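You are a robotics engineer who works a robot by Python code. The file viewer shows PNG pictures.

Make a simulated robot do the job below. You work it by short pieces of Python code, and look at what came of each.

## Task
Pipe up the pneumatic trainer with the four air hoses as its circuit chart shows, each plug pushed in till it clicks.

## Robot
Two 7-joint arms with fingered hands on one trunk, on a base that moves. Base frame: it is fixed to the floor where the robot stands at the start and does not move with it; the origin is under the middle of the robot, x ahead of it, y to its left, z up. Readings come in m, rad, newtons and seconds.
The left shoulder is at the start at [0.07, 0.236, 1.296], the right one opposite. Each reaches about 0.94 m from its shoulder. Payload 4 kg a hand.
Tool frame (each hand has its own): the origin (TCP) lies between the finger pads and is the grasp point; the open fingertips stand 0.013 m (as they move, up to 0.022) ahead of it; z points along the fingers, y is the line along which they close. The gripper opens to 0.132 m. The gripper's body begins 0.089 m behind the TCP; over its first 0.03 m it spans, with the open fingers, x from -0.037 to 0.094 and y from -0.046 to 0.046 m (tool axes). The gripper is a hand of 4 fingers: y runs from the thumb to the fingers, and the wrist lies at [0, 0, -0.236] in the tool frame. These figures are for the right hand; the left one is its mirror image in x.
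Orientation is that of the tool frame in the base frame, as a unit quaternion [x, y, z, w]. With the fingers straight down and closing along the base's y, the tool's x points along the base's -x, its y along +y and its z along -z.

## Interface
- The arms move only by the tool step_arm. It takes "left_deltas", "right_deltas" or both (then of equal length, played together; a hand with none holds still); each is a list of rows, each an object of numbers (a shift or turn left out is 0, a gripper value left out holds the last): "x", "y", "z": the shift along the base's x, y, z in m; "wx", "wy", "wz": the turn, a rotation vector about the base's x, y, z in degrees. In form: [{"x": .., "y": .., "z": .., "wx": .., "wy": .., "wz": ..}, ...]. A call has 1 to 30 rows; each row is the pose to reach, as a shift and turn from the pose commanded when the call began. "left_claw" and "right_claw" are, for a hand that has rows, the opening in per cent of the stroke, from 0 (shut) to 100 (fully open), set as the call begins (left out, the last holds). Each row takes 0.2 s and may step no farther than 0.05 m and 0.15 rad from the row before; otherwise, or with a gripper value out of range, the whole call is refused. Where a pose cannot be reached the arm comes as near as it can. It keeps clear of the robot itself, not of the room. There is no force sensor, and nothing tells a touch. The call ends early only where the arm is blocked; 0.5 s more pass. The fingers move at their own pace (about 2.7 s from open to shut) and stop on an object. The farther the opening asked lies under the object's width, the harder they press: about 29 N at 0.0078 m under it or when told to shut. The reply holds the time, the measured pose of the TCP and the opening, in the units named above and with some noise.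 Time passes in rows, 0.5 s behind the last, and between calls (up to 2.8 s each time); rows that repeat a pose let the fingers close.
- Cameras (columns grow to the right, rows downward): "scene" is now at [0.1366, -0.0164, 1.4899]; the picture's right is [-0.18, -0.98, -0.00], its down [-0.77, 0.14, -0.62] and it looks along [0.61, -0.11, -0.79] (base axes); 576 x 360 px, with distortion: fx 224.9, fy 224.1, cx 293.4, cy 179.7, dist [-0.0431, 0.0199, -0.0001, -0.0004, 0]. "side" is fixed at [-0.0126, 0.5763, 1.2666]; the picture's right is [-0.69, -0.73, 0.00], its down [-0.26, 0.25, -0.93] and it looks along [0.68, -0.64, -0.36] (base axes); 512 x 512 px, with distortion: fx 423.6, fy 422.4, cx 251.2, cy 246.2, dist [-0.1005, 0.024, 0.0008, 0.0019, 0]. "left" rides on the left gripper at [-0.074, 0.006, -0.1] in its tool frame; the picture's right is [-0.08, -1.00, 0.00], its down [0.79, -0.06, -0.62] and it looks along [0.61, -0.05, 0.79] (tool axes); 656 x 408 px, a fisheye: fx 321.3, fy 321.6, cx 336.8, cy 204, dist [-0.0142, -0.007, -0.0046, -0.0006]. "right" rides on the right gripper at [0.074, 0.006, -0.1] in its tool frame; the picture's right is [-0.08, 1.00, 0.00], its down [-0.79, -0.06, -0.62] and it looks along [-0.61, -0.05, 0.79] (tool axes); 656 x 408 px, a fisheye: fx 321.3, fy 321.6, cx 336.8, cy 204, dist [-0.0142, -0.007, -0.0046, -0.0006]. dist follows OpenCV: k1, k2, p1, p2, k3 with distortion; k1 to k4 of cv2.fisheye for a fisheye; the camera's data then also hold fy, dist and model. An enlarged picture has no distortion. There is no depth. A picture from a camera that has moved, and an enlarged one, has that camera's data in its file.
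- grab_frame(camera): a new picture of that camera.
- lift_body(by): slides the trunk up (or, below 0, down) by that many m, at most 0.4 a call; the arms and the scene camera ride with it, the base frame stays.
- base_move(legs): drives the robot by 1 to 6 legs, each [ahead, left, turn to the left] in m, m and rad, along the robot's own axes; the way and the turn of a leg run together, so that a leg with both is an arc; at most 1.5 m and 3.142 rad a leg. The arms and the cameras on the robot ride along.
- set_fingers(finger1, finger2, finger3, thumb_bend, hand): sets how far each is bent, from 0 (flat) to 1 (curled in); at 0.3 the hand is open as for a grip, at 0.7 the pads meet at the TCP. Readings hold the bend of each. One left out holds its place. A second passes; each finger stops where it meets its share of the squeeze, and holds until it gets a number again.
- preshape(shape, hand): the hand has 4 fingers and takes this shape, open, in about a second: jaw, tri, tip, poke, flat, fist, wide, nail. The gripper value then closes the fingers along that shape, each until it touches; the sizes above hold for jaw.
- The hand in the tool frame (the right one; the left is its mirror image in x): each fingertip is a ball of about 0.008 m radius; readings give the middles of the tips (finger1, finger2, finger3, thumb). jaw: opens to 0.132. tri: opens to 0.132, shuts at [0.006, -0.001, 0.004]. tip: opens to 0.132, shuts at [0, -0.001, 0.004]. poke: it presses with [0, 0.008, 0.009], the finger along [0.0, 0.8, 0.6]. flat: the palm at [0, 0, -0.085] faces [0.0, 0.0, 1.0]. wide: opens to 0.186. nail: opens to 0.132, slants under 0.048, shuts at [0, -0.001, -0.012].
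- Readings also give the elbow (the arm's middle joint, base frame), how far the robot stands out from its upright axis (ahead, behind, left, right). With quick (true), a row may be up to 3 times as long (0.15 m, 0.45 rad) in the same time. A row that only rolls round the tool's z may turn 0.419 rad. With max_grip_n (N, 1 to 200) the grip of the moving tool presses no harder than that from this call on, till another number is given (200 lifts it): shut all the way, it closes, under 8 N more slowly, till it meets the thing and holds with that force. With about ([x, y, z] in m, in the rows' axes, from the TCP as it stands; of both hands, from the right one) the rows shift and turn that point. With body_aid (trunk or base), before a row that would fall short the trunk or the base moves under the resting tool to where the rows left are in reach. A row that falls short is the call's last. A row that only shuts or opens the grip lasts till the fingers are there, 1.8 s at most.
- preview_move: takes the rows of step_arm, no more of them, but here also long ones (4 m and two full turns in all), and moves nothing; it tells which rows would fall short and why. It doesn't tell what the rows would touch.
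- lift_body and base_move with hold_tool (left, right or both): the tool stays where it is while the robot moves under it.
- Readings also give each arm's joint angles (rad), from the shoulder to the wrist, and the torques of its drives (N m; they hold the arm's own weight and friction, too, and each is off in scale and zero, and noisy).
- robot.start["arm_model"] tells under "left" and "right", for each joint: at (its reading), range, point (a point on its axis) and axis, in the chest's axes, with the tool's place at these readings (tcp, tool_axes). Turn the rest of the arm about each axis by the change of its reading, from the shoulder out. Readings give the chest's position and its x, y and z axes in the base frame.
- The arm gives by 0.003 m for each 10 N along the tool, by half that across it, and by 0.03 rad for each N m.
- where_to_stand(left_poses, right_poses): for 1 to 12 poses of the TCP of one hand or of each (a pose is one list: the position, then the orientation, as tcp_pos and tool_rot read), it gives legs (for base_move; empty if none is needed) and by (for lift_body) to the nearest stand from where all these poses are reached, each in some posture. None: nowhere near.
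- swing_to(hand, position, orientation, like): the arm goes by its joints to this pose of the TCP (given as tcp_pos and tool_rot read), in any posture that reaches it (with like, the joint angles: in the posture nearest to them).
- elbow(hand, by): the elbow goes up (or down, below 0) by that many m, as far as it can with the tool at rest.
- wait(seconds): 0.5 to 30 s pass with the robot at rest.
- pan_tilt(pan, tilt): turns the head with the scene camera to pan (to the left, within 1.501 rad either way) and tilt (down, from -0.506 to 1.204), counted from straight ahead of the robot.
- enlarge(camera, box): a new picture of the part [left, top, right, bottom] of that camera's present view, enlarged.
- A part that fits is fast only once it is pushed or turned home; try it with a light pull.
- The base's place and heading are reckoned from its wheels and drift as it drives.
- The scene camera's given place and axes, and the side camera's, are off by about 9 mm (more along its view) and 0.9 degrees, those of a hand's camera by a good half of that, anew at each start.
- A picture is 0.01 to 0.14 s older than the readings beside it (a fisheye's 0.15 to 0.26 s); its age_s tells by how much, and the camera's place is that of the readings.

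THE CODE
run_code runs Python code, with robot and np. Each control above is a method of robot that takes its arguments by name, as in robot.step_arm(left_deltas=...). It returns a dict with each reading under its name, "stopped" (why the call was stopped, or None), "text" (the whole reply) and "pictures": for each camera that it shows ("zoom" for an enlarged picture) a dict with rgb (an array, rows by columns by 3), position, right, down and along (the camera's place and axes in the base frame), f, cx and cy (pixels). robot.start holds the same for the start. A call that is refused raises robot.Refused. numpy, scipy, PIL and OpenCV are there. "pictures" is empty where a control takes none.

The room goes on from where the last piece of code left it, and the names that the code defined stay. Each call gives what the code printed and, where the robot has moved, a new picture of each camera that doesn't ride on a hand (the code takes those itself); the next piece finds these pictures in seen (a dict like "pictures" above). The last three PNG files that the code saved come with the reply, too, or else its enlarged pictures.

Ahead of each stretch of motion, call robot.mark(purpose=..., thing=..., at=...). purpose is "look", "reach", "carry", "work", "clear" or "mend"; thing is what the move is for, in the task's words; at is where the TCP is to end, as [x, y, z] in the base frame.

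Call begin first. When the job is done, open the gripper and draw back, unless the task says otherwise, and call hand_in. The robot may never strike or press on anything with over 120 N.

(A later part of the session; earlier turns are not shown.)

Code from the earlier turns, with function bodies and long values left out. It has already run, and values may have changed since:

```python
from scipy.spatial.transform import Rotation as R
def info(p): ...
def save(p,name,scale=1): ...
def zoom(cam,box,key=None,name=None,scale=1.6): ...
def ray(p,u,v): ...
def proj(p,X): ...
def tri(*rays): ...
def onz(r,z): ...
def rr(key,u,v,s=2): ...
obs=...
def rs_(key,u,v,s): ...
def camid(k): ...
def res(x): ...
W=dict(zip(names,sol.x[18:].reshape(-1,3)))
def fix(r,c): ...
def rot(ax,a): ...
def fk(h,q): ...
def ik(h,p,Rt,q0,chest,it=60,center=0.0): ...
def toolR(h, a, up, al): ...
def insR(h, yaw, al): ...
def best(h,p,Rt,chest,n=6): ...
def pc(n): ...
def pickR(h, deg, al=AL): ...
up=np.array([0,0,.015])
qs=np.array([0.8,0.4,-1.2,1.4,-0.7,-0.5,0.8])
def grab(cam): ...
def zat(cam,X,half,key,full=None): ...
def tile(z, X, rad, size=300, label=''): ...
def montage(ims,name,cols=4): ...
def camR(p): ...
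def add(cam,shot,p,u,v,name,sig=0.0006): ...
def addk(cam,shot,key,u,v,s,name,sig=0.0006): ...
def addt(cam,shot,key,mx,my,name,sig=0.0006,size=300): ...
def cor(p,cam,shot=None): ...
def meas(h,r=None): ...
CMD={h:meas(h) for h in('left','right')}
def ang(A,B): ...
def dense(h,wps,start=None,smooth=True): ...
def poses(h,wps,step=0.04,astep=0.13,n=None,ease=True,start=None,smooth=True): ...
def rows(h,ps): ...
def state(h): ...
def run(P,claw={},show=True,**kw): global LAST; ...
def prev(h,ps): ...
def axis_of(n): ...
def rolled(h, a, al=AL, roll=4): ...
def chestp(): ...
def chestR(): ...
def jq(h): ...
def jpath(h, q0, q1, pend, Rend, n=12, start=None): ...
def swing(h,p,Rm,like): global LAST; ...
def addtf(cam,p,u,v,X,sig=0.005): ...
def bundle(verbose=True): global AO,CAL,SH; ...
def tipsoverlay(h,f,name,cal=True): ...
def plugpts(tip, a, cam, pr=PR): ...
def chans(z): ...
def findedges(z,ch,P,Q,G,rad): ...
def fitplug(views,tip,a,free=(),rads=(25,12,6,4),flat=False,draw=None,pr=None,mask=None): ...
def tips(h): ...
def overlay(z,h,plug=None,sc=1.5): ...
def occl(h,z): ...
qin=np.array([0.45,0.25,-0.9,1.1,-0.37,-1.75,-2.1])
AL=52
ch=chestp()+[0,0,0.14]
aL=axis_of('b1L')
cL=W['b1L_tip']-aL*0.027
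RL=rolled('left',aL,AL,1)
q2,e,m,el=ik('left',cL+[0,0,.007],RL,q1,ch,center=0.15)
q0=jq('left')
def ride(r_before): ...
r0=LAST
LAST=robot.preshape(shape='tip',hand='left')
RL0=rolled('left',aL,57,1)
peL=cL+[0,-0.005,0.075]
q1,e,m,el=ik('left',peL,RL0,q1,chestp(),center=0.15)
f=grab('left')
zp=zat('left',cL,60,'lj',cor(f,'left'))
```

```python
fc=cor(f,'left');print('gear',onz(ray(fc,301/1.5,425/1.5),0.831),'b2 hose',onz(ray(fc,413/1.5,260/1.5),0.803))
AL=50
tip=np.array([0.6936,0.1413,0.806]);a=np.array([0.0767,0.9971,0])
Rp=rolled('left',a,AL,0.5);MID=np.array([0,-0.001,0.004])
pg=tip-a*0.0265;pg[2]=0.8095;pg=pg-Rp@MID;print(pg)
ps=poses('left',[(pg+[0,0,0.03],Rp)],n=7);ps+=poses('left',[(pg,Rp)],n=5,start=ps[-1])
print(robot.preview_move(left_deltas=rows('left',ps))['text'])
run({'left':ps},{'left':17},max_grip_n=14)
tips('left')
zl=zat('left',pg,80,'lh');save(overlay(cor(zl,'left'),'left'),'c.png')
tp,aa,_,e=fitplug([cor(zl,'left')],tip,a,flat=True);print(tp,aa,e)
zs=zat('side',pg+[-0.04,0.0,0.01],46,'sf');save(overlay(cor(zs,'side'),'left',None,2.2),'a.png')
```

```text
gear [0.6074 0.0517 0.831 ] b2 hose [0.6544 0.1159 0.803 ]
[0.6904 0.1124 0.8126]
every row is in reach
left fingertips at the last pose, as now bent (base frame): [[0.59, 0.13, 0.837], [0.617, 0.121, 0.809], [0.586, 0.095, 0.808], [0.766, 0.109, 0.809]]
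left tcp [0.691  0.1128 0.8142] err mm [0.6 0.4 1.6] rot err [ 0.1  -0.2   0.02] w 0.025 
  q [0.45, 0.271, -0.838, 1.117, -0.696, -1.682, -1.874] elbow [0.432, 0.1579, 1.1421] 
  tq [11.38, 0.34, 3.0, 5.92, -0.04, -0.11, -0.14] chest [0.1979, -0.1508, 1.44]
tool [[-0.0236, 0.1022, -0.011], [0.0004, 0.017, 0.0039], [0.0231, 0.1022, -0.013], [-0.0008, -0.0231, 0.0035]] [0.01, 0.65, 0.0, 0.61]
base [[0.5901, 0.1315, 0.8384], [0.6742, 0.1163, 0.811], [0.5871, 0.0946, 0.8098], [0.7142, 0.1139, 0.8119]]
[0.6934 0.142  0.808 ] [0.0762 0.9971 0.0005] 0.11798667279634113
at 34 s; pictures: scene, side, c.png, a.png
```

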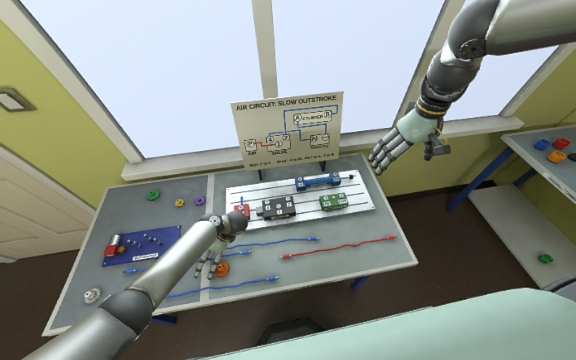

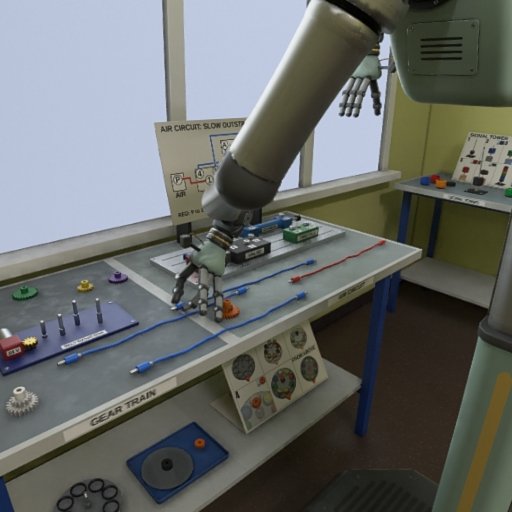

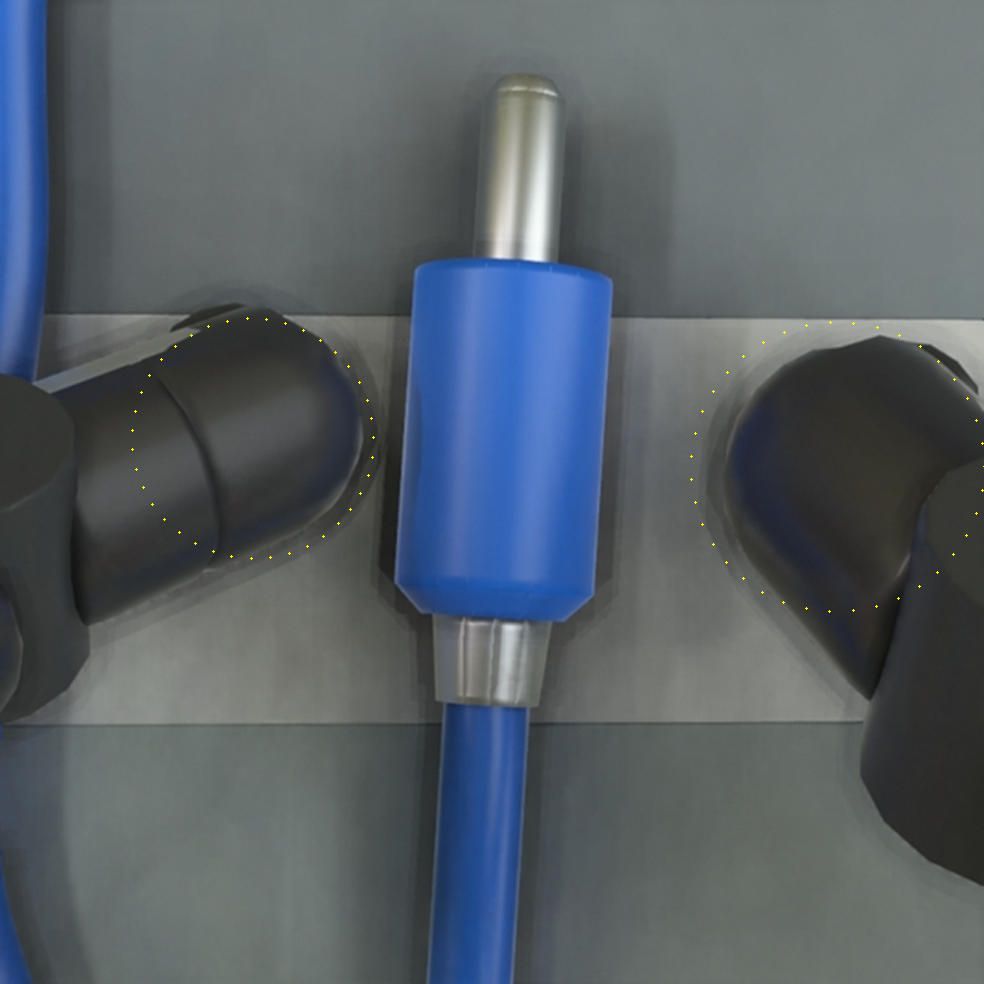

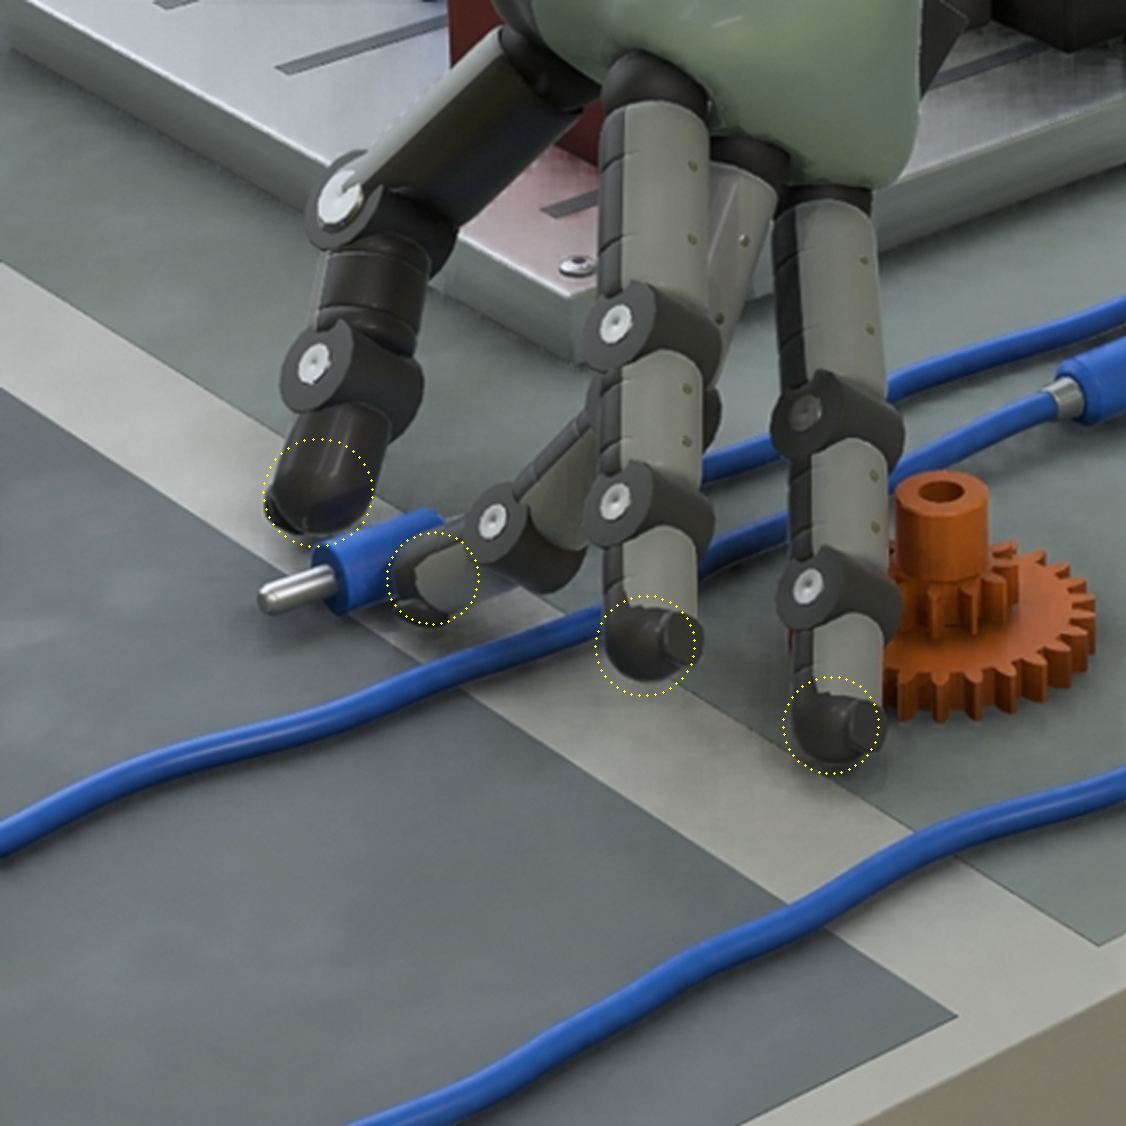

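```python
def inhand(h,tip_t,a_t,draw=None,half=80,rads=(30,15,8,4)):
    p,Rm=meas(h);z=zat(h,p+Rm@(tip_t-a_t*0.02),half,'ih');z=cor(z,h)
    tp,aa,_,e=fitplug([z],p+Rm@tip_t,Rm@a_t,mask=occl(h,z),draw=draw,rads=rads)
    tt,at=Rm.T@(tp-p),Rm.T@aa
    m=np.array([0,0,0.004]);s=(tt-m)@at;off=tt-at*s-m
    print(h,'tip(tool)',tt,'axis',at,'alpha',np.degrees(np.arctan2(abs(at[0]),at[2])).round(1),'pinch s',round(s,4),'off',off,'res',round(e,2),'| base',tp,aa)
    return tt,at
p,Rm=meas('left');IH={'left':(Rm.T@(tp-p),Rm.T@aa)}
LAST=robot.set_fingers(finger1=0,finger2=0.72,finger3=0,thumb_bend=0.72,hand='left')
state('left');tips('left')
IH['left']=inhand('left',*IH['left'],draw='a.png')
robot.mark(purpose='carry',thing='first blue hose, left plug',at=[float(v) for v in pg+[0,-0.004,0.022]])
run({'left':poses('left',[(pg+[0,-0.004,0.022],Rp)],n=3)})
tips('left')
IH['left']=inhand('left',*IH['left'],draw='b.png')
zs=zat('side',pg+[0,0.0,0.01],46,'sf');save(zs,'c.png',2)
```

```text
left tcp [0.6914 0.1114 0.8145] err mm [ 1.  -1.   1.9] rot err [ 0.02 -0.28 -0.  ] w 0.1095 
  q [0.449, 0.269, -0.836, 1.121, -0.698, -1.684, -1.876] elbow [0.432, 0.1579, 1.1421] 
  tq [10.03, 0.93, 2.53, 4.81, -0.03, 0.04, -0.11] chest [0.1995, -0.1496, 1.439]
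tool [[-0.023, 0.1027, -0.013], [0.0, 0.0065, 0.0041], [0.0238, 0.1044, -0.0146], [0.0003, -0.0179, 0.0041]] [0.0, 0.7, 0.0, 0.66]
base [[0.5898, 0.1285, 0.8397], [0.6851, 0.1145, 0.8114], [0.5852, 0.0919, 0.8108], [0.7094, 0.1124, 0.8111]]
left tip(tool) [-0.0199 -0.0031  0.0268] axis [-0.7786  0.0355  0.6265] alpha 51.2 pinch s 0.0297 off [ 0.0032 -0.0041  0.0042] res 0.0 | base [0.6969 0.1436 0.8068] [0.0414 0.9989 0.0214]
left tcp [0.6908 0.1085 0.8342] err mm [ 0.4  0.1 -0.4] rot err [-0.04  0.11  0.13] w 0.1098 
  q [0.415, 0.265, -0.761, 1.196, -0.731, -1.761, -1.895] elbow [0.4228, 0.1558, 1.1375] 
  tq [13.94, -0.61, 3.63, 7.43, 0.1, -0.76, -0.05] chest [0.199, -0.1502, 1.4399]
tool [[-0.023, 0.1027, -0.013], [0.0, 0.0065, 0.0041], [0.0238, 0.1044, -0.0146], [0.0003, -0.0179, 0.0041]] [0.0, 0.71, 0.0, 0.66]
base [[0.5893, 0.1254, 0.86], [0.6845, 0.1116, 0.8311], [0.5846, 0.0887, 0.8312], [0.7088, 0.1096, 0.8307]]
left tip(tool) [-0.0189 -0.0051  0.0269] axis [-0.803   0.0034  0.5959] alpha 53.4 pinch s 0.0288 off [ 0.0042 -0.0052  0.0057] res 0.07 | base [0.6982 0.1397 0.8257] [0.0714 0.9957 0.0588]
at 37 s; pictures: scene, side, a.png, b.png, c.png
```

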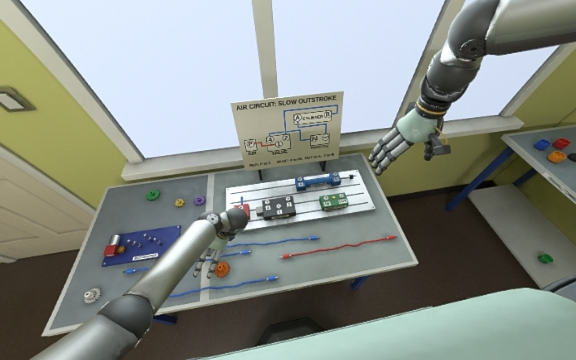

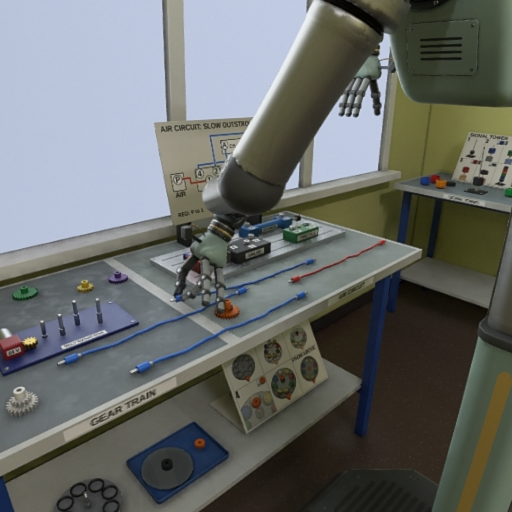

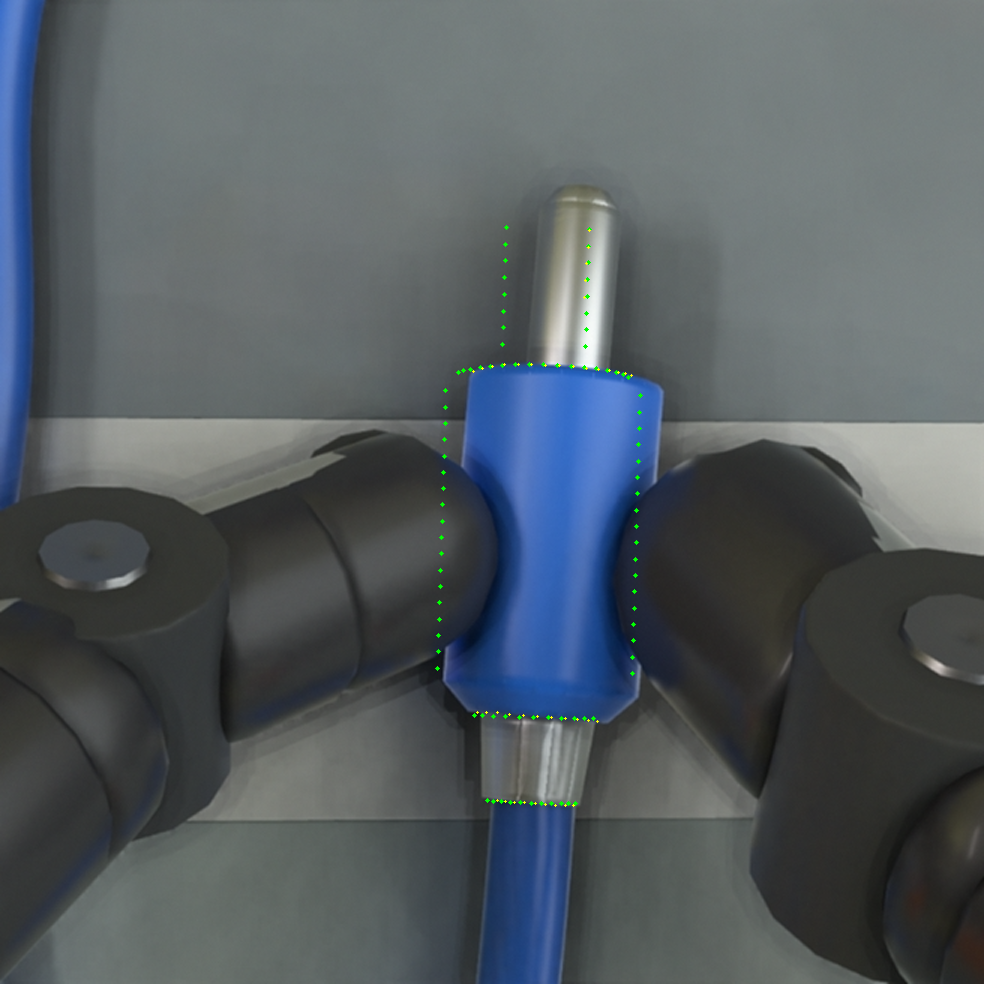

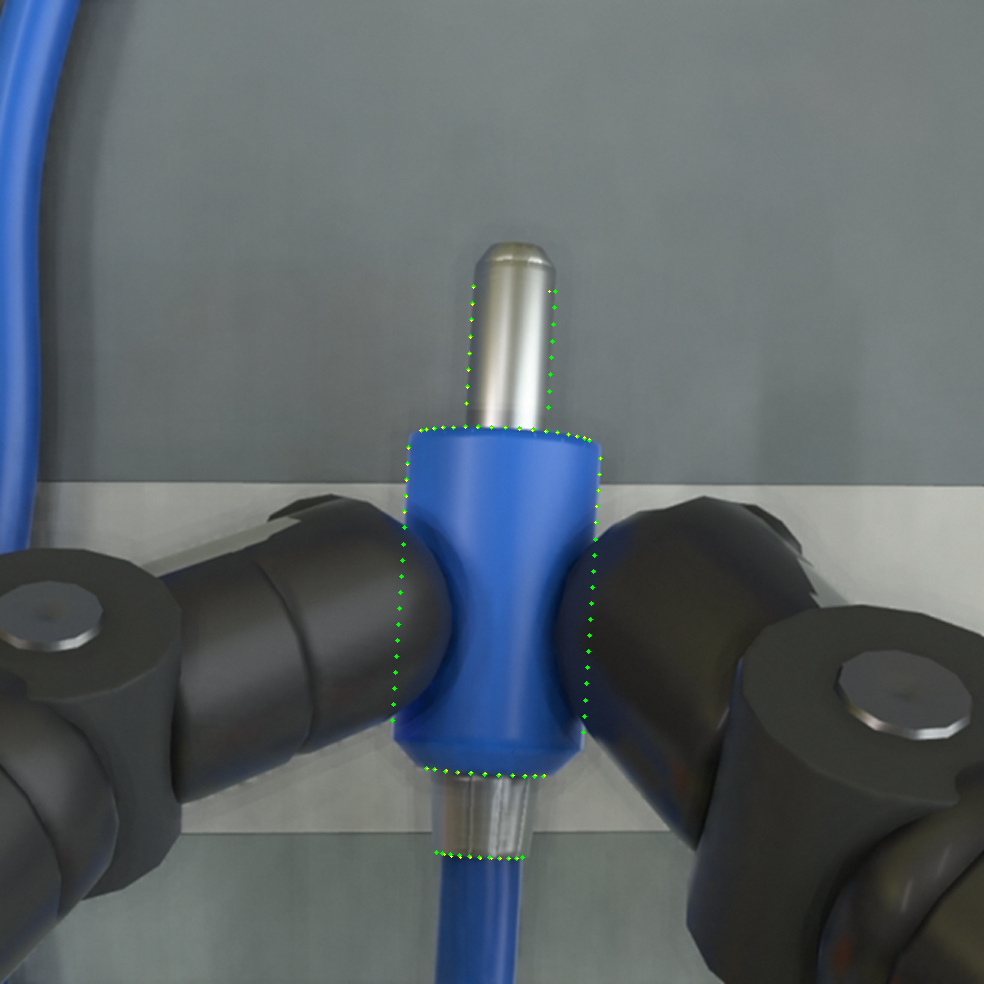

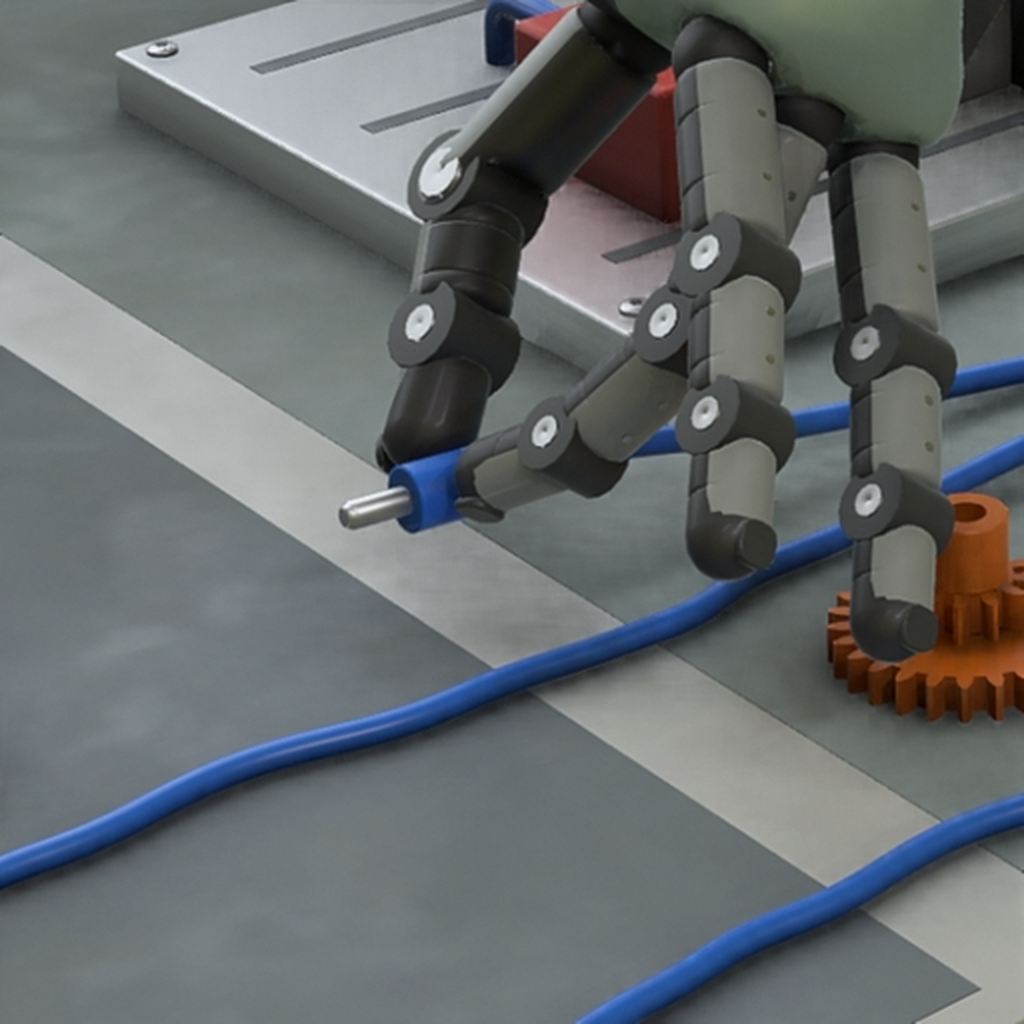

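```python
box=[262,110,422,270]
z1=zoom('left',box,'w1');print(z1['f'])
LAST=robot.wait(seconds=2.0);tips('left')
z2=zoom('left',box,'w2')
save(np.hstack([z1['rgb'],z2['rgb']]),'a.png')
IH['left']=inhand('left',*IH['left'],draw='b.png')
```

```text
1248.6
tool [[-0.023, 0.1027, -0.013], [0.0, 0.0065, 0.0041], [0.0238, 0.1044, -0.0146], [0.0003, -0.0179, 0.0041]] [0.0, 0.71, 0.0, 0.66]
base [[0.5893, 0.1249, 0.8603], [0.6845, 0.1111, 0.8314], [0.5846, 0.0882, 0.8315], [0.7088, 0.1091, 0.831]]
left tip(tool) [-0.0189 -0.0051  0.0267] axis [-0.8052  0.0025  0.593 ] alpha 53.6 pinch s 0.0287 off [ 0.0042 -0.0051  0.0057] res 0.05 | base [0.6981 0.1392 0.8261] [0.0724 0.9954 0.0625]
at 39 s; pictures: scene, side, a.png, b.png
```

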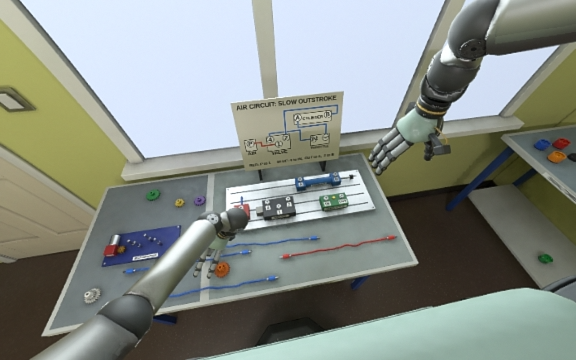

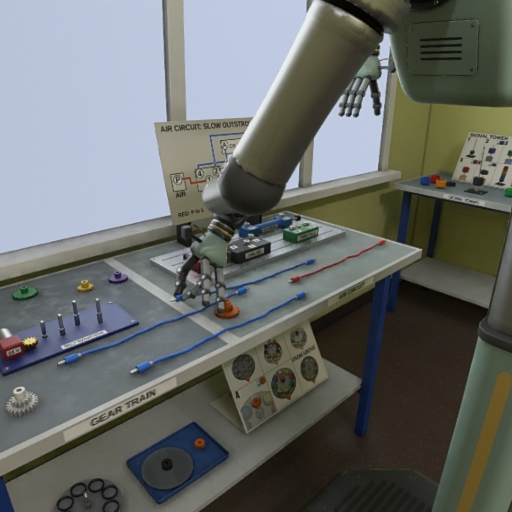

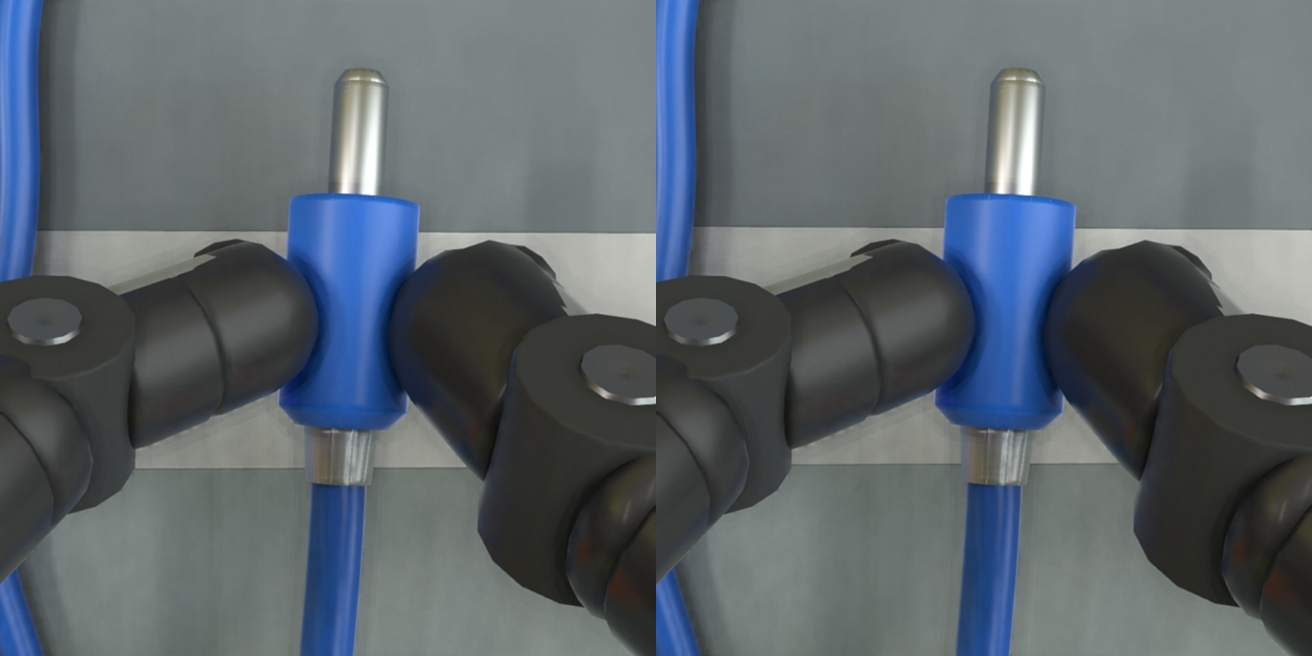

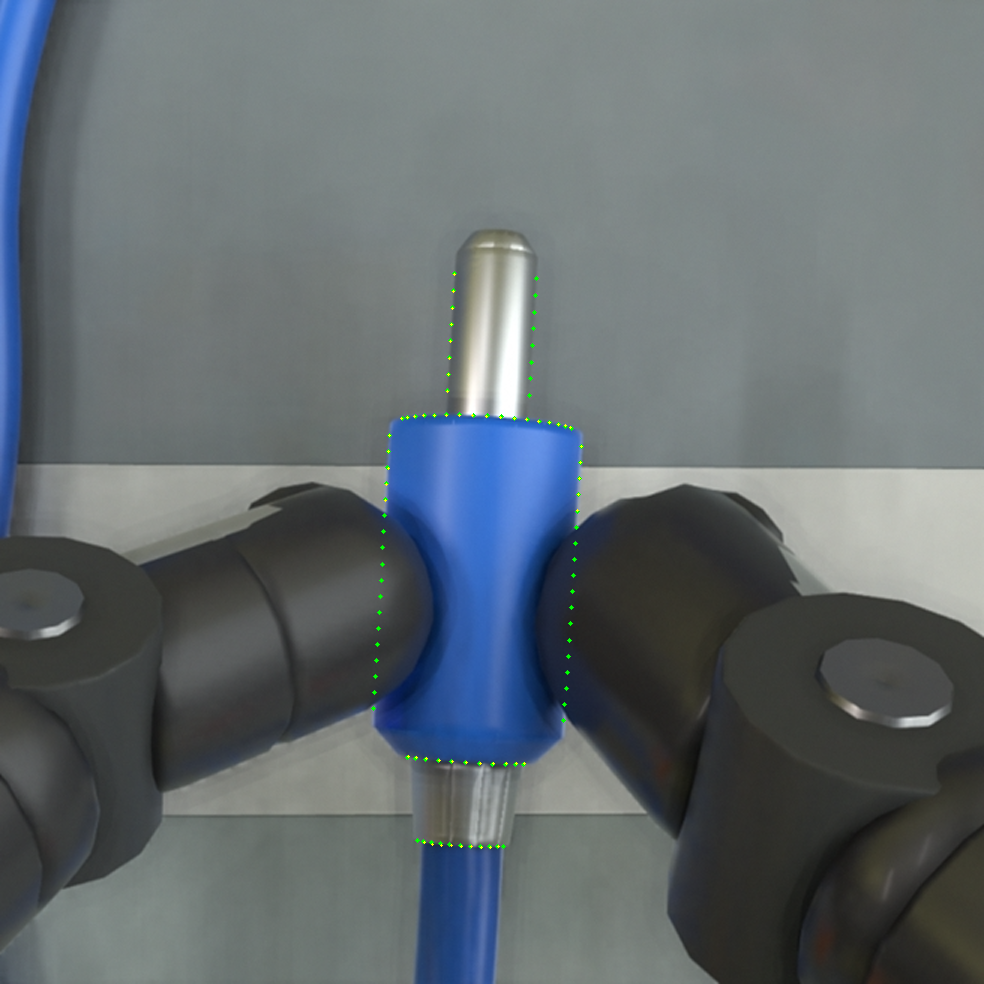

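```python
def insFor(h,yaw):
    # tool orientation that points the held plug straight down, wrist on the given side
    at=IH[h][1];al=np.degrees(np.arctan2(abs(at[0]),at[2]));R0=insR(h,yaw,al)
    d=R0@at;ax=np.cross(d,[0,0,-1.]);return R.from_rotvec(ax).as_matrix()@R0
def simpath(h,ps,q=None,center=0.03,every=2):
    q=jq(h) if q is None else q
    for i,(p,Rm) in enumerate(ps):
        q,e,m,el=ik(h,p,Rm,q,chestp(),center=center,it=20)
        if i%every==0 or i==len(ps)-1: print(i,q.round(2),'e',round(e,4),'m',round(m,2),el.round(2))
    return q
def slerp(A,B,t): return R.from_rotvec(t*R.from_matrix(B@A.T).as_rotvec()).as_matrix()@A
RI=insFor('left',70);p0,R0=CMD['left']
psL=poses('left',[(p0+[0.003,-0.025,0.045],slerp(R0,RI,0.25)),(np.array([0.70,0.015,0.915]),RI)],astep=0.12)
print(len(psL));prev('left',psL);simpath('left',psL)
tipR=np.array([0.6548,-0.3215,0.806]);aR=np.array([-0.167,-0.986,0]);cR=tipR-aR*0.0265
RR0=rolled('right',aR,60,0.5);peR=cR+[0,0.004,0.065]
qR,e,m,el=ik('right',peR,RR0,qin,chestp(),center=0.15);print(qR,e,m,el)
print(ik('right',cR+[0,0,.007],rolled('right',aR,50,0.5),qR,chestp(),center=0.15))
q0=jq('right');ch=chestp()
for t in np.linspace(0,1,9):
    p,Rm,P,A=fk('right',q0+(qR-q0)*t);print((p+ch).round(3),Rm[:,2].round(2),(p+ch+Rm@[0,.103,-.012]).round(3),(P[5]+ch).round(2),(P[3]+ch).round(2))
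```

```text
15
left hand would fall short: row 8, 9, 10, 11, 12, 13, 14, 15 (row 8: the arm would meet the robot's body; short by 0.005 m and 0.087 rad; another posture of the arm reaches the last pose; with body_aid the robot looks for a place from which the rows are in reach)
left fingertips at the last pose, as now bent (base frame): [[0.595, 0.002, 0.904], [0.695, 0.01, 0.913], [0.603, -0.023, 0.942], [0.718, 0.018, 0.913]]
0 [ 0.38  0.26 -0.68  1.25 -0.75 -1.76 -1.92] e 0.0 m 0.25 [0.42 0.16 1.13]
2 [ 0.24  0.2  -0.34  1.46 -0.82 -1.76 -2.04] e 0.0 m 0.25 [0.38 0.14 1.11]
4 [ 0.15  0.06 -0.04  1.57 -0.87 -1.72 -2.19] e 0.0 m 0.29 [0.35 0.11 1.1 ]
6 [ 0.13 -0.14  0.29  1.63 -0.94 -1.69 -2.37] e 0.0 m 0.26 [0.34 0.05 1.1 ]
8 [ 0.23 -0.37  0.67  1.64 -1.01 -1.72 -2.58] e 0.0 m 0.03 [ 0.36 -0.02  1.12]
10 [ 0.46 -0.4   1.16  1.63 -1.07 -1.82 -2.82] e 0.1072 m 0.0 [ 0.42 -0.02  1.15]
12 [ 0.8  -0.4   1.78  1.49 -1.36 -1.99 -2.85] e 0.0842 m 0.0 [ 0.5  -0.02  1.2 ]
14 [ 0.88 -0.4   1.99  1.4  -1.3  -2.01 -2.97] e 0.0387 m 0.0 [ 0.51 -0.02  1.22]
[ 0.3208  0.0583 -0.6159  1.3195 -0.4338 -1.9438 -2.0044] 5.16392552974432e-05 0.06336782500913896 [ 0.3999 -0.3869  1.119 ]
(array([ 0.4922, -0.0295, -0.7863,  0.8451, -0.6003, -1.8037, -1.7133]), np.float64(4.1335928165861955e-05), np.float64(0.20344829365882244), array([ 0.4491, -0.3522,  1.1462]))
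[ 0.658 -0.505  1.215] [ 0.  0. -1.] [ 0.658 -0.402  1.227] [ 0.66 -0.5   1.45] [ 0.42 -0.63  1.64]
[ 0.721 -0.595  1.206] [ 0.32  0.01 -0.95] [ 0.709 -0.493  1.215] [ 0.64 -0.6   1.43] [ 0.36 -0.69  1.58]
[ 0.746 -0.687  1.171] [ 0.52 -0.09 -0.85] [ 0.731 -0.585  1.165] [ 0.62 -0.66  1.37] [ 0.32 -0.72  1.5 ]
[ 0.74  -0.75   1.102] [ 0.56 -0.25 -0.79] [ 0.728 -0.65   1.077] [ 0.61 -0.69  1.29] [ 0.29 -0.73  1.41]
[ 0.719 -0.759  1.007] [ 0.48 -0.38 -0.79] [ 0.704 -0.664  0.967] [ 0.61 -0.67  1.19] [ 0.28 -0.71  1.31]
[ 0.698 -0.702  0.911] [ 0.33 -0.44 -0.83] [ 0.666 -0.614  0.866] [ 0.62 -0.6   1.11] [ 0.3  -0.66  1.22]
[ 0.683 -0.59   0.845] [ 0.16 -0.46 -0.88] [ 0.625 -0.512  0.808] [ 0.64 -0.48  1.05] [ 0.33 -0.58  1.16]
[ 0.673 -0.444  0.829] [ 0.01 -0.46 -0.89] [ 0.587 -0.387  0.813] [ 0.67 -0.34  1.04] [ 0.36 -0.49  1.12]
[ 0.659 -0.291  0.871] [-0.09 -0.49 -0.87] [ 0.559 -0.268  0.882] [ 0.68 -0.18  1.08] [ 0.4  -0.39  1.12]
at 39 s; pictures: scene, side
```

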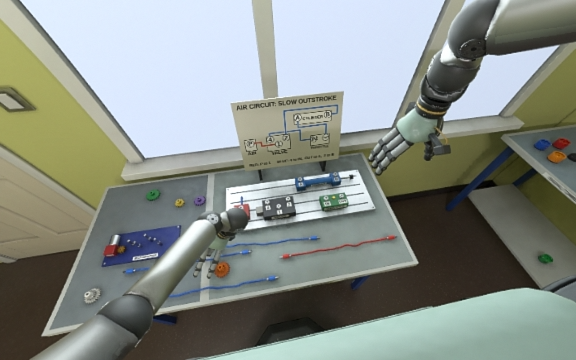

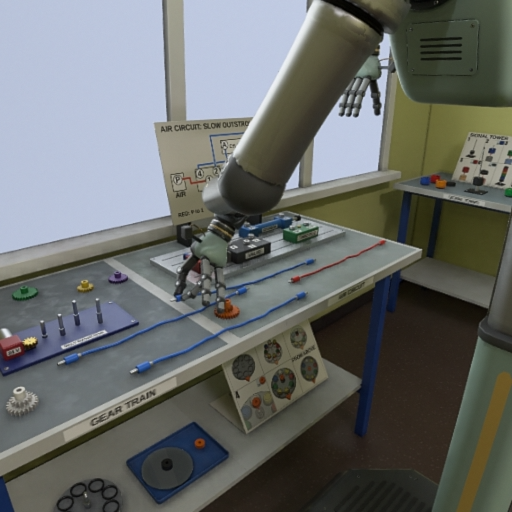

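```python
pE=np.array([0.70,0.015,0.915])
for yaw in (45,70):
    RI=insFor('left',yaw)
    qE,e,m,el=ik('left',pE,RI,[0.6,0.5,-1.1,1.5,-0.7,-0.3,-0.5],chestp(),center=0.15);print(yaw,qE,e,m,el)
    wp=jpath('left',jq('left'),qE,pE,RI,n=8)
    for p,Rm in wp: print(p.round(3),Rm[:,2].round(2),'plug',(Rm@IH['left'][1]).round(2))
    p0=CMD['left'][0];n=len(wp)
    wp2=[(p0+(pE-p0)*np.array([t,t**1.3,1-(1-t)**2]),Rm) for t,(p,Rm) in zip(np.arange(1,n+1)/n,wp)]
    psL=poses('left',wp2,astep=0.125);print(len(psL));prev('left',psL);simpath('left',psL,every=3)
```

```text
45 [ 0.2352  0.9717 -0.9967  1.7823 -0.1471 -0.1414 -0.7949] 8.519671807560648e-07 0.730962483105559 [0.3329 0.3584 1.2324]
[0.702 0.109 0.815] [ 0.12  0.52 -0.85] plug [-0.02  1.   -0.09]
[0.714 0.106 0.804] [ 0.22  0.38 -0.9 ] plug [-0.09  0.96 -0.27]
[0.726 0.098 0.802] [ 0.32  0.24 -0.92] plug [-0.11  0.88 -0.46]
[0.734 0.086 0.808] [ 0.41  0.08 -0.91] plug [-0.1   0.77 -0.63]
[0.736 0.07  0.824] [ 0.49 -0.08 -0.87] plug [-0.07  0.62 -0.78]
[0.732 0.052 0.847] [ 0.55 -0.25 -0.8 ] plug [-0.04  0.43 -0.9 ]
[0.72  0.033 0.878] [ 0.57 -0.41 -0.71] plug [-0.01  0.22 -0.98]
[0.7   0.015 0.915] [ 0.57 -0.57 -0.59] plug [ 0.  0. -1.]
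17
every row is in reach
left fingertips at the last pose, as now bent (base frame): [[0.61, -0.041, 0.904], [0.697, 0.008, 0.913], [0.628, -0.06, 0.942], [0.715, 0.025, 0.913]]
0 [ 0.39  0.28 -0.73  1.24 -0.73 -1.75 -1.87] e 0.0 m 0.26 [0.42 0.16 1.14]
3 [ 0.25  0.37 -0.59  1.54 -0.7  -1.64 -1.74] e 0.0 m 0.37 [0.37 0.19 1.13]
6 [ 0.11  0.44 -0.48  1.76 -0.65 -1.43 -1.61] e 0.0 m 0.58 [0.33 0.22 1.13]
9 [-0.03  0.49 -0.35  1.88 -0.6  -1.13 -1.49] e 0.0 m 0.63 [0.28 0.24 1.13]
12 [-0.15  0.49 -0.2   1.89 -0.64 -0.77 -1.37] e 0.0 m 0.63 [0.25 0.24 1.13]
15 [-0.18  0.47 -0.11  1.77 -0.74 -0.37 -1.25] e 0.0 m 0.72 [0.24 0.24 1.13]
16 [-0.17  0.47 -0.11  1.74 -0.75 -0.3  -1.24] e 0.0 m 0.71 [0.24 0.24 1.13]
70 [ 0.4748  0.935  -1.0522  1.5373 -0.5507  0.2497 -1.0141] 7.976433934126326e-07 0.9153451329542049 [0.3837 0.3497 1.2444]
[0.713 0.105 0.814] [ 0.14  0.49 -0.86] plug [ 0.04  0.99 -0.12]
[0.732 0.095 0.802] [ 0.23  0.32 -0.92] plug [ 0.04  0.95 -0.3 ]
[0.747 0.082 0.8  ] [ 0.31  0.14 -0.94] plug [ 0.05  0.87 -0.49]
[0.755 0.067 0.807] [ 0.36 -0.06 -0.93] plug [ 0.07  0.75 -0.66]
[0.754 0.05  0.823] [ 0.39 -0.25 -0.89] plug [ 0.08  0.6  -0.8 ]
[0.745 0.035 0.846] [ 0.38 -0.44 -0.82] plug [ 0.08  0.41 -0.91]
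[0.726 0.023 0.877] [ 0.34 -0.61 -0.72] plug [ 0.06  0.21 -0.98]
[0.7   0.015 0.915] [ 0.28 -0.76 -0.59] plug [ 0.  0. -1.]
16
every row is in reach
left fingertips at the last pose, as now bent (base frame): [[0.595, 0.002, 0.904], [0.695, 0.01, 0.913], [0.603, -0.023, 0.942], [0.718, 0.018, 0.913]]
0 [ 0.39  0.28 -0.72  1.26 -0.74 -1.74 -1.88] e 0.0 m 0.27 [0.42 0.16 1.14]
3 [ 0.21  0.37 -0.51  1.59 -0.78 -1.57 -1.83] e 0.0 m 0.43 [0.36 0.2  1.12]
6 [ 0.03  0.34 -0.21  1.77 -0.88 -1.32 -1.81] e 0.0 m 0.58 [0.31 0.19 1.11]
9 [-0.02  0.23  0.09  1.76 -1.17 -1.02 -1.71] e 0.0 m 0.29 [0.29 0.17 1.1 ]
12 [ 0.02  0.33  0.1   1.62 -1.29 -0.58 -1.54] e 0.0 m 0.18 [0.31 0.2  1.11]
15 [ 0.12  0.45 -0.04  1.4  -1.28 -0.19 -1.49] e 0.0 m 0.18 [0.33 0.24 1.13]
at 39 s; pictures: scene, side
```

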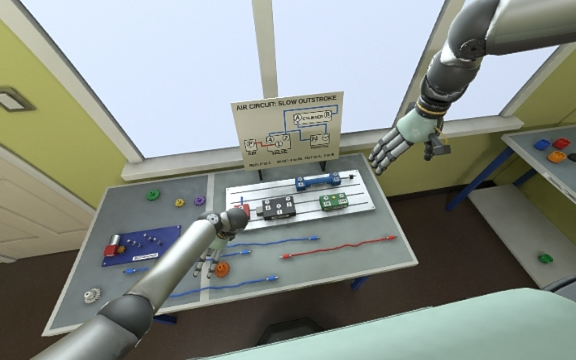

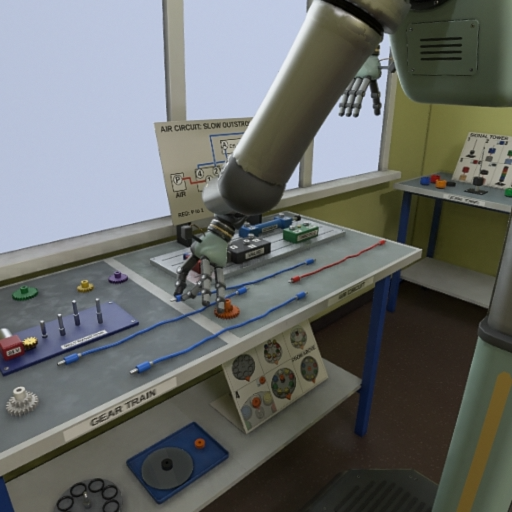

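```python
def handspheres(h,op=0.0):
    S=[]
    def chain(pts,r0,r1,nm):
        pts=np.array(pts)
        for i in range(len(pts)-1):
            for t in np.linspace(0,1,4): S.append((*(pts[i]+(pts[i+1]-pts[i])*t),r0+(r1-r0)*(i+t)/(len(pts)-1),nm))
    for x,nm in((0.023,'f1'),(-0.023,'f3')): chain([(x,0.103,-0.013),(x,0.068,-0.052),(x,0.03,-0.092)],0.0085,0.0115,nm)
    chain([(0,0.012+op,0.004),(0,0.03+op,-0.008),(0,0.052+op*.6,-0.036),(0,0.03,-0.092)],0.0085,0.0115,'f2')
    chain([(0,-0.014-op,0.004),(0,-0.028-op,-0.016),(0,-0.052-op*.6,-0.045),(0,-0.03,-0.092)],0.01,0.012,'th')
    S+=[(0,0,-0.125,0.046,'palm'),(0.02,0.02,-0.105,0.022,'palm'),(0.02,-0.02,-0.105,0.022,'palm'),(0,0,-0.18,0.043,'wr'),(0,0,-0.236,0.055,'wr'),(0.079,0.006,-0.106,0.019,'cam'),(0.055,0.006,-0.106,0.008,'cam')]
    A=np.array([s[:4] for s in S],float)
    if h=='left': A[:,0]*=-1
    return A,[s[4] for s in S]
OFF=np.zeros(3)  # shift of the room in the base frame after later drives
BOX={'table':([0.495,-0.655,0.7],[1.1,0.6,0.80]),'board':([0.735,-0.584,0.7],[0.962,0.035,0.815]),'air':([0.783,-0.063,0.7],[0.836,-0.01,0.85]),
'valve':([0.767,-0.253,0.7],[0.839,-0.092,0.85]),'thr':([0.765,-0.47,0.7],[0.816,-0.36,0.85]),'cyl':([0.884,-0.48,0.7],[0.931,-0.274,0.85]),'rod':([0.895,-0.545,0.7],[0.92,-0.48,0.845]),
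'gear':([0.579,0.024,0.7],[0.635,0.08,0.809]),'hub':([0.599,0.044,0.7],[0.615,0.06,0.832]),'gplate':([0.675,0.215,0.7],[0.80,0.52,0.81]),'pins':([0.73,0.26,0.7],[0.78,0.52,0.865])}
PLUGGED=set()
def clear(h,ps,op=0.0,skip=(),n=5):
    A,nm=handspheres(h,op);out={}
    B=dict(BOX)
    for k in obs: B['port'+k]=(W[k]-[.009,.009,.02],W[k]+[.009,.009,0.031 if k in PLUGGED else 0])
    for i,(p,Rm) in enumerate(ps):
        X=p+A[:,:3]@Rm.T
        D={k:np.linalg.norm(np.maximum(np.maximum(np.array(lo)-X,X-np.array(hi)),0),axis=1)-A[:,3] for k,(lo,hi) in B.items() if k not in skip}
        s=np.clip((X-[0.986,0,0.885])@[0.245,0,0.97],0,0.3);Y=np.array([0.986,0,0.885])+np.outer(s,[0.245,0,0.97]);Y[:,1]=np.clip(X[:,1],-0.49,-0.068)
        D['chart']=np.linalg.norm(X-Y,axis=1)-A[:,3]
        for k,d in D.items():
            j=d.argmin()
            if k not in out or d[j]<out[k][0]: out[k]=(d[j],nm[j],i)
    print(h,'clear:',[(k,round(float(v[0])*1e3),v[1],v[2]) for k,v in sorted(out.items(),key=lambda x:x[1][0])[:n]])
def turnpath(h,pE,RE,qguess,shape,n=8,astep=0.125,start=None,q0=None):
    st=start or CMD[h];q0=jq(h) if q0 is None else q0
    qE,e,m,el=ik(h,pE,RE,qguess,chestp(),center=0.15)
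    wp=jpath(h,q0,qE,pE,RE,n=n,start=st)
    wp2=[(st[0]+(pE-st[0])*np.array(shape(t)[:3])+[0,0,shape(t)[3]],Rm) for t,(p,Rm) in zip(np.arange(1,n+1)/n,wp)]
    return poses(h,wp2,astep=astep,start=st),qE
RI=insFor('left',58)
psL,qE=turnpath('left',pE,RI,[0.4,0.9,-1.0,1.6,-0.4,0,-0.9],lambda t:(t,t**1.5,1-(1-t)**3,0.012*np.sin(np.pi*t)))
print(len(psL));prev('left',psL);clear('left',psL)
```

```text
16
every row is in reach
left fingertips at the last pose, as now bent (base frame): [[0.6, -0.019, 0.904], [0.696, 0.009, 0.913], [0.613, -0.042, 0.942], [0.717, 0.022, 0.913]]
left clear: [('hub', 15, 'f3', 0), ('gear', 20, 'f3', 0), ('table', 28, 'f3', 0), ('board', 64, 'th', 0), ('air', 88, 'th', 15)]
at 39 s; pictures: scene, side
```

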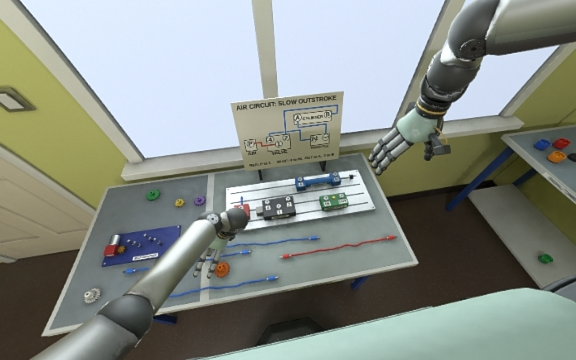

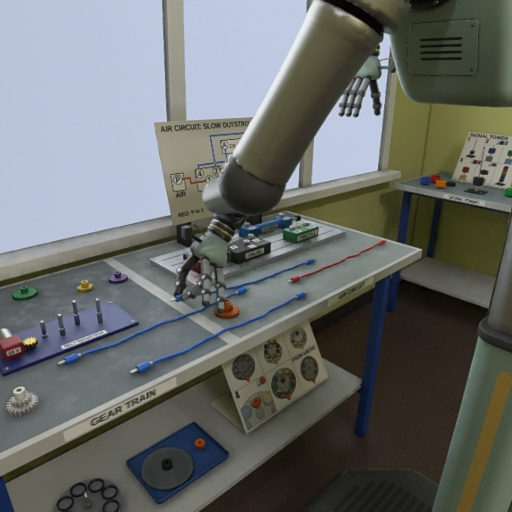

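```python
robot.mark(purpose='carry',thing='first blue hose, left plug',at=[float(v) for v in pE])
run({'left':psL});tips('left')
IH['left']=inhand('left',*IH['left'],draw='b.png')
f=grab('left');save(f,'l.png',1.5)
save(zoom('side',[150,180,340,330]),'a.png',2)
```

```text
left tcp [0.7003 0.0161 0.9142] err mm [ 0.3  1.1 -0.8] rot err [ 0.19 -0.11 -0.01] w 0.1051 
  q [0.014, 0.089, 0.405, 1.513, -1.419, -0.559, -1.576] elbow [0.2987, 0.131, 1.0952] 
  tq [8.77, 3.3, 0.36, 7.42, 0.02, 0.56, -0.03] chest [0.1993, -0.1496, 1.4394]
tool [[-0.023, 0.1027, -0.013], [0.0, 0.0045, 0.0035], [0.023, 0.1039, -0.0128], [-0.0001, -0.0132, 0.0033]] [0.0, 0.72, 0.0, 0.67]
base [[0.6005, -0.0178, 0.9028], [0.698, 0.0113, 0.9121], [0.6138, -0.0419, 0.9397], [0.7129, 0.0209, 0.9122]]
left tip(tool) [-0.0199 -0.0065  0.0209] axis [-0.8757 -0.0223  0.4823] alpha 61.2 pinch s 0.0257 off [ 0.0026 -0.0059  0.0045] res 0.0 | base [0.7086 0.0154 0.8859] [-0.0464  0.1275 -0.9908]
at 42 s; pictures: scene, side, b.png, l.png, a.png
```

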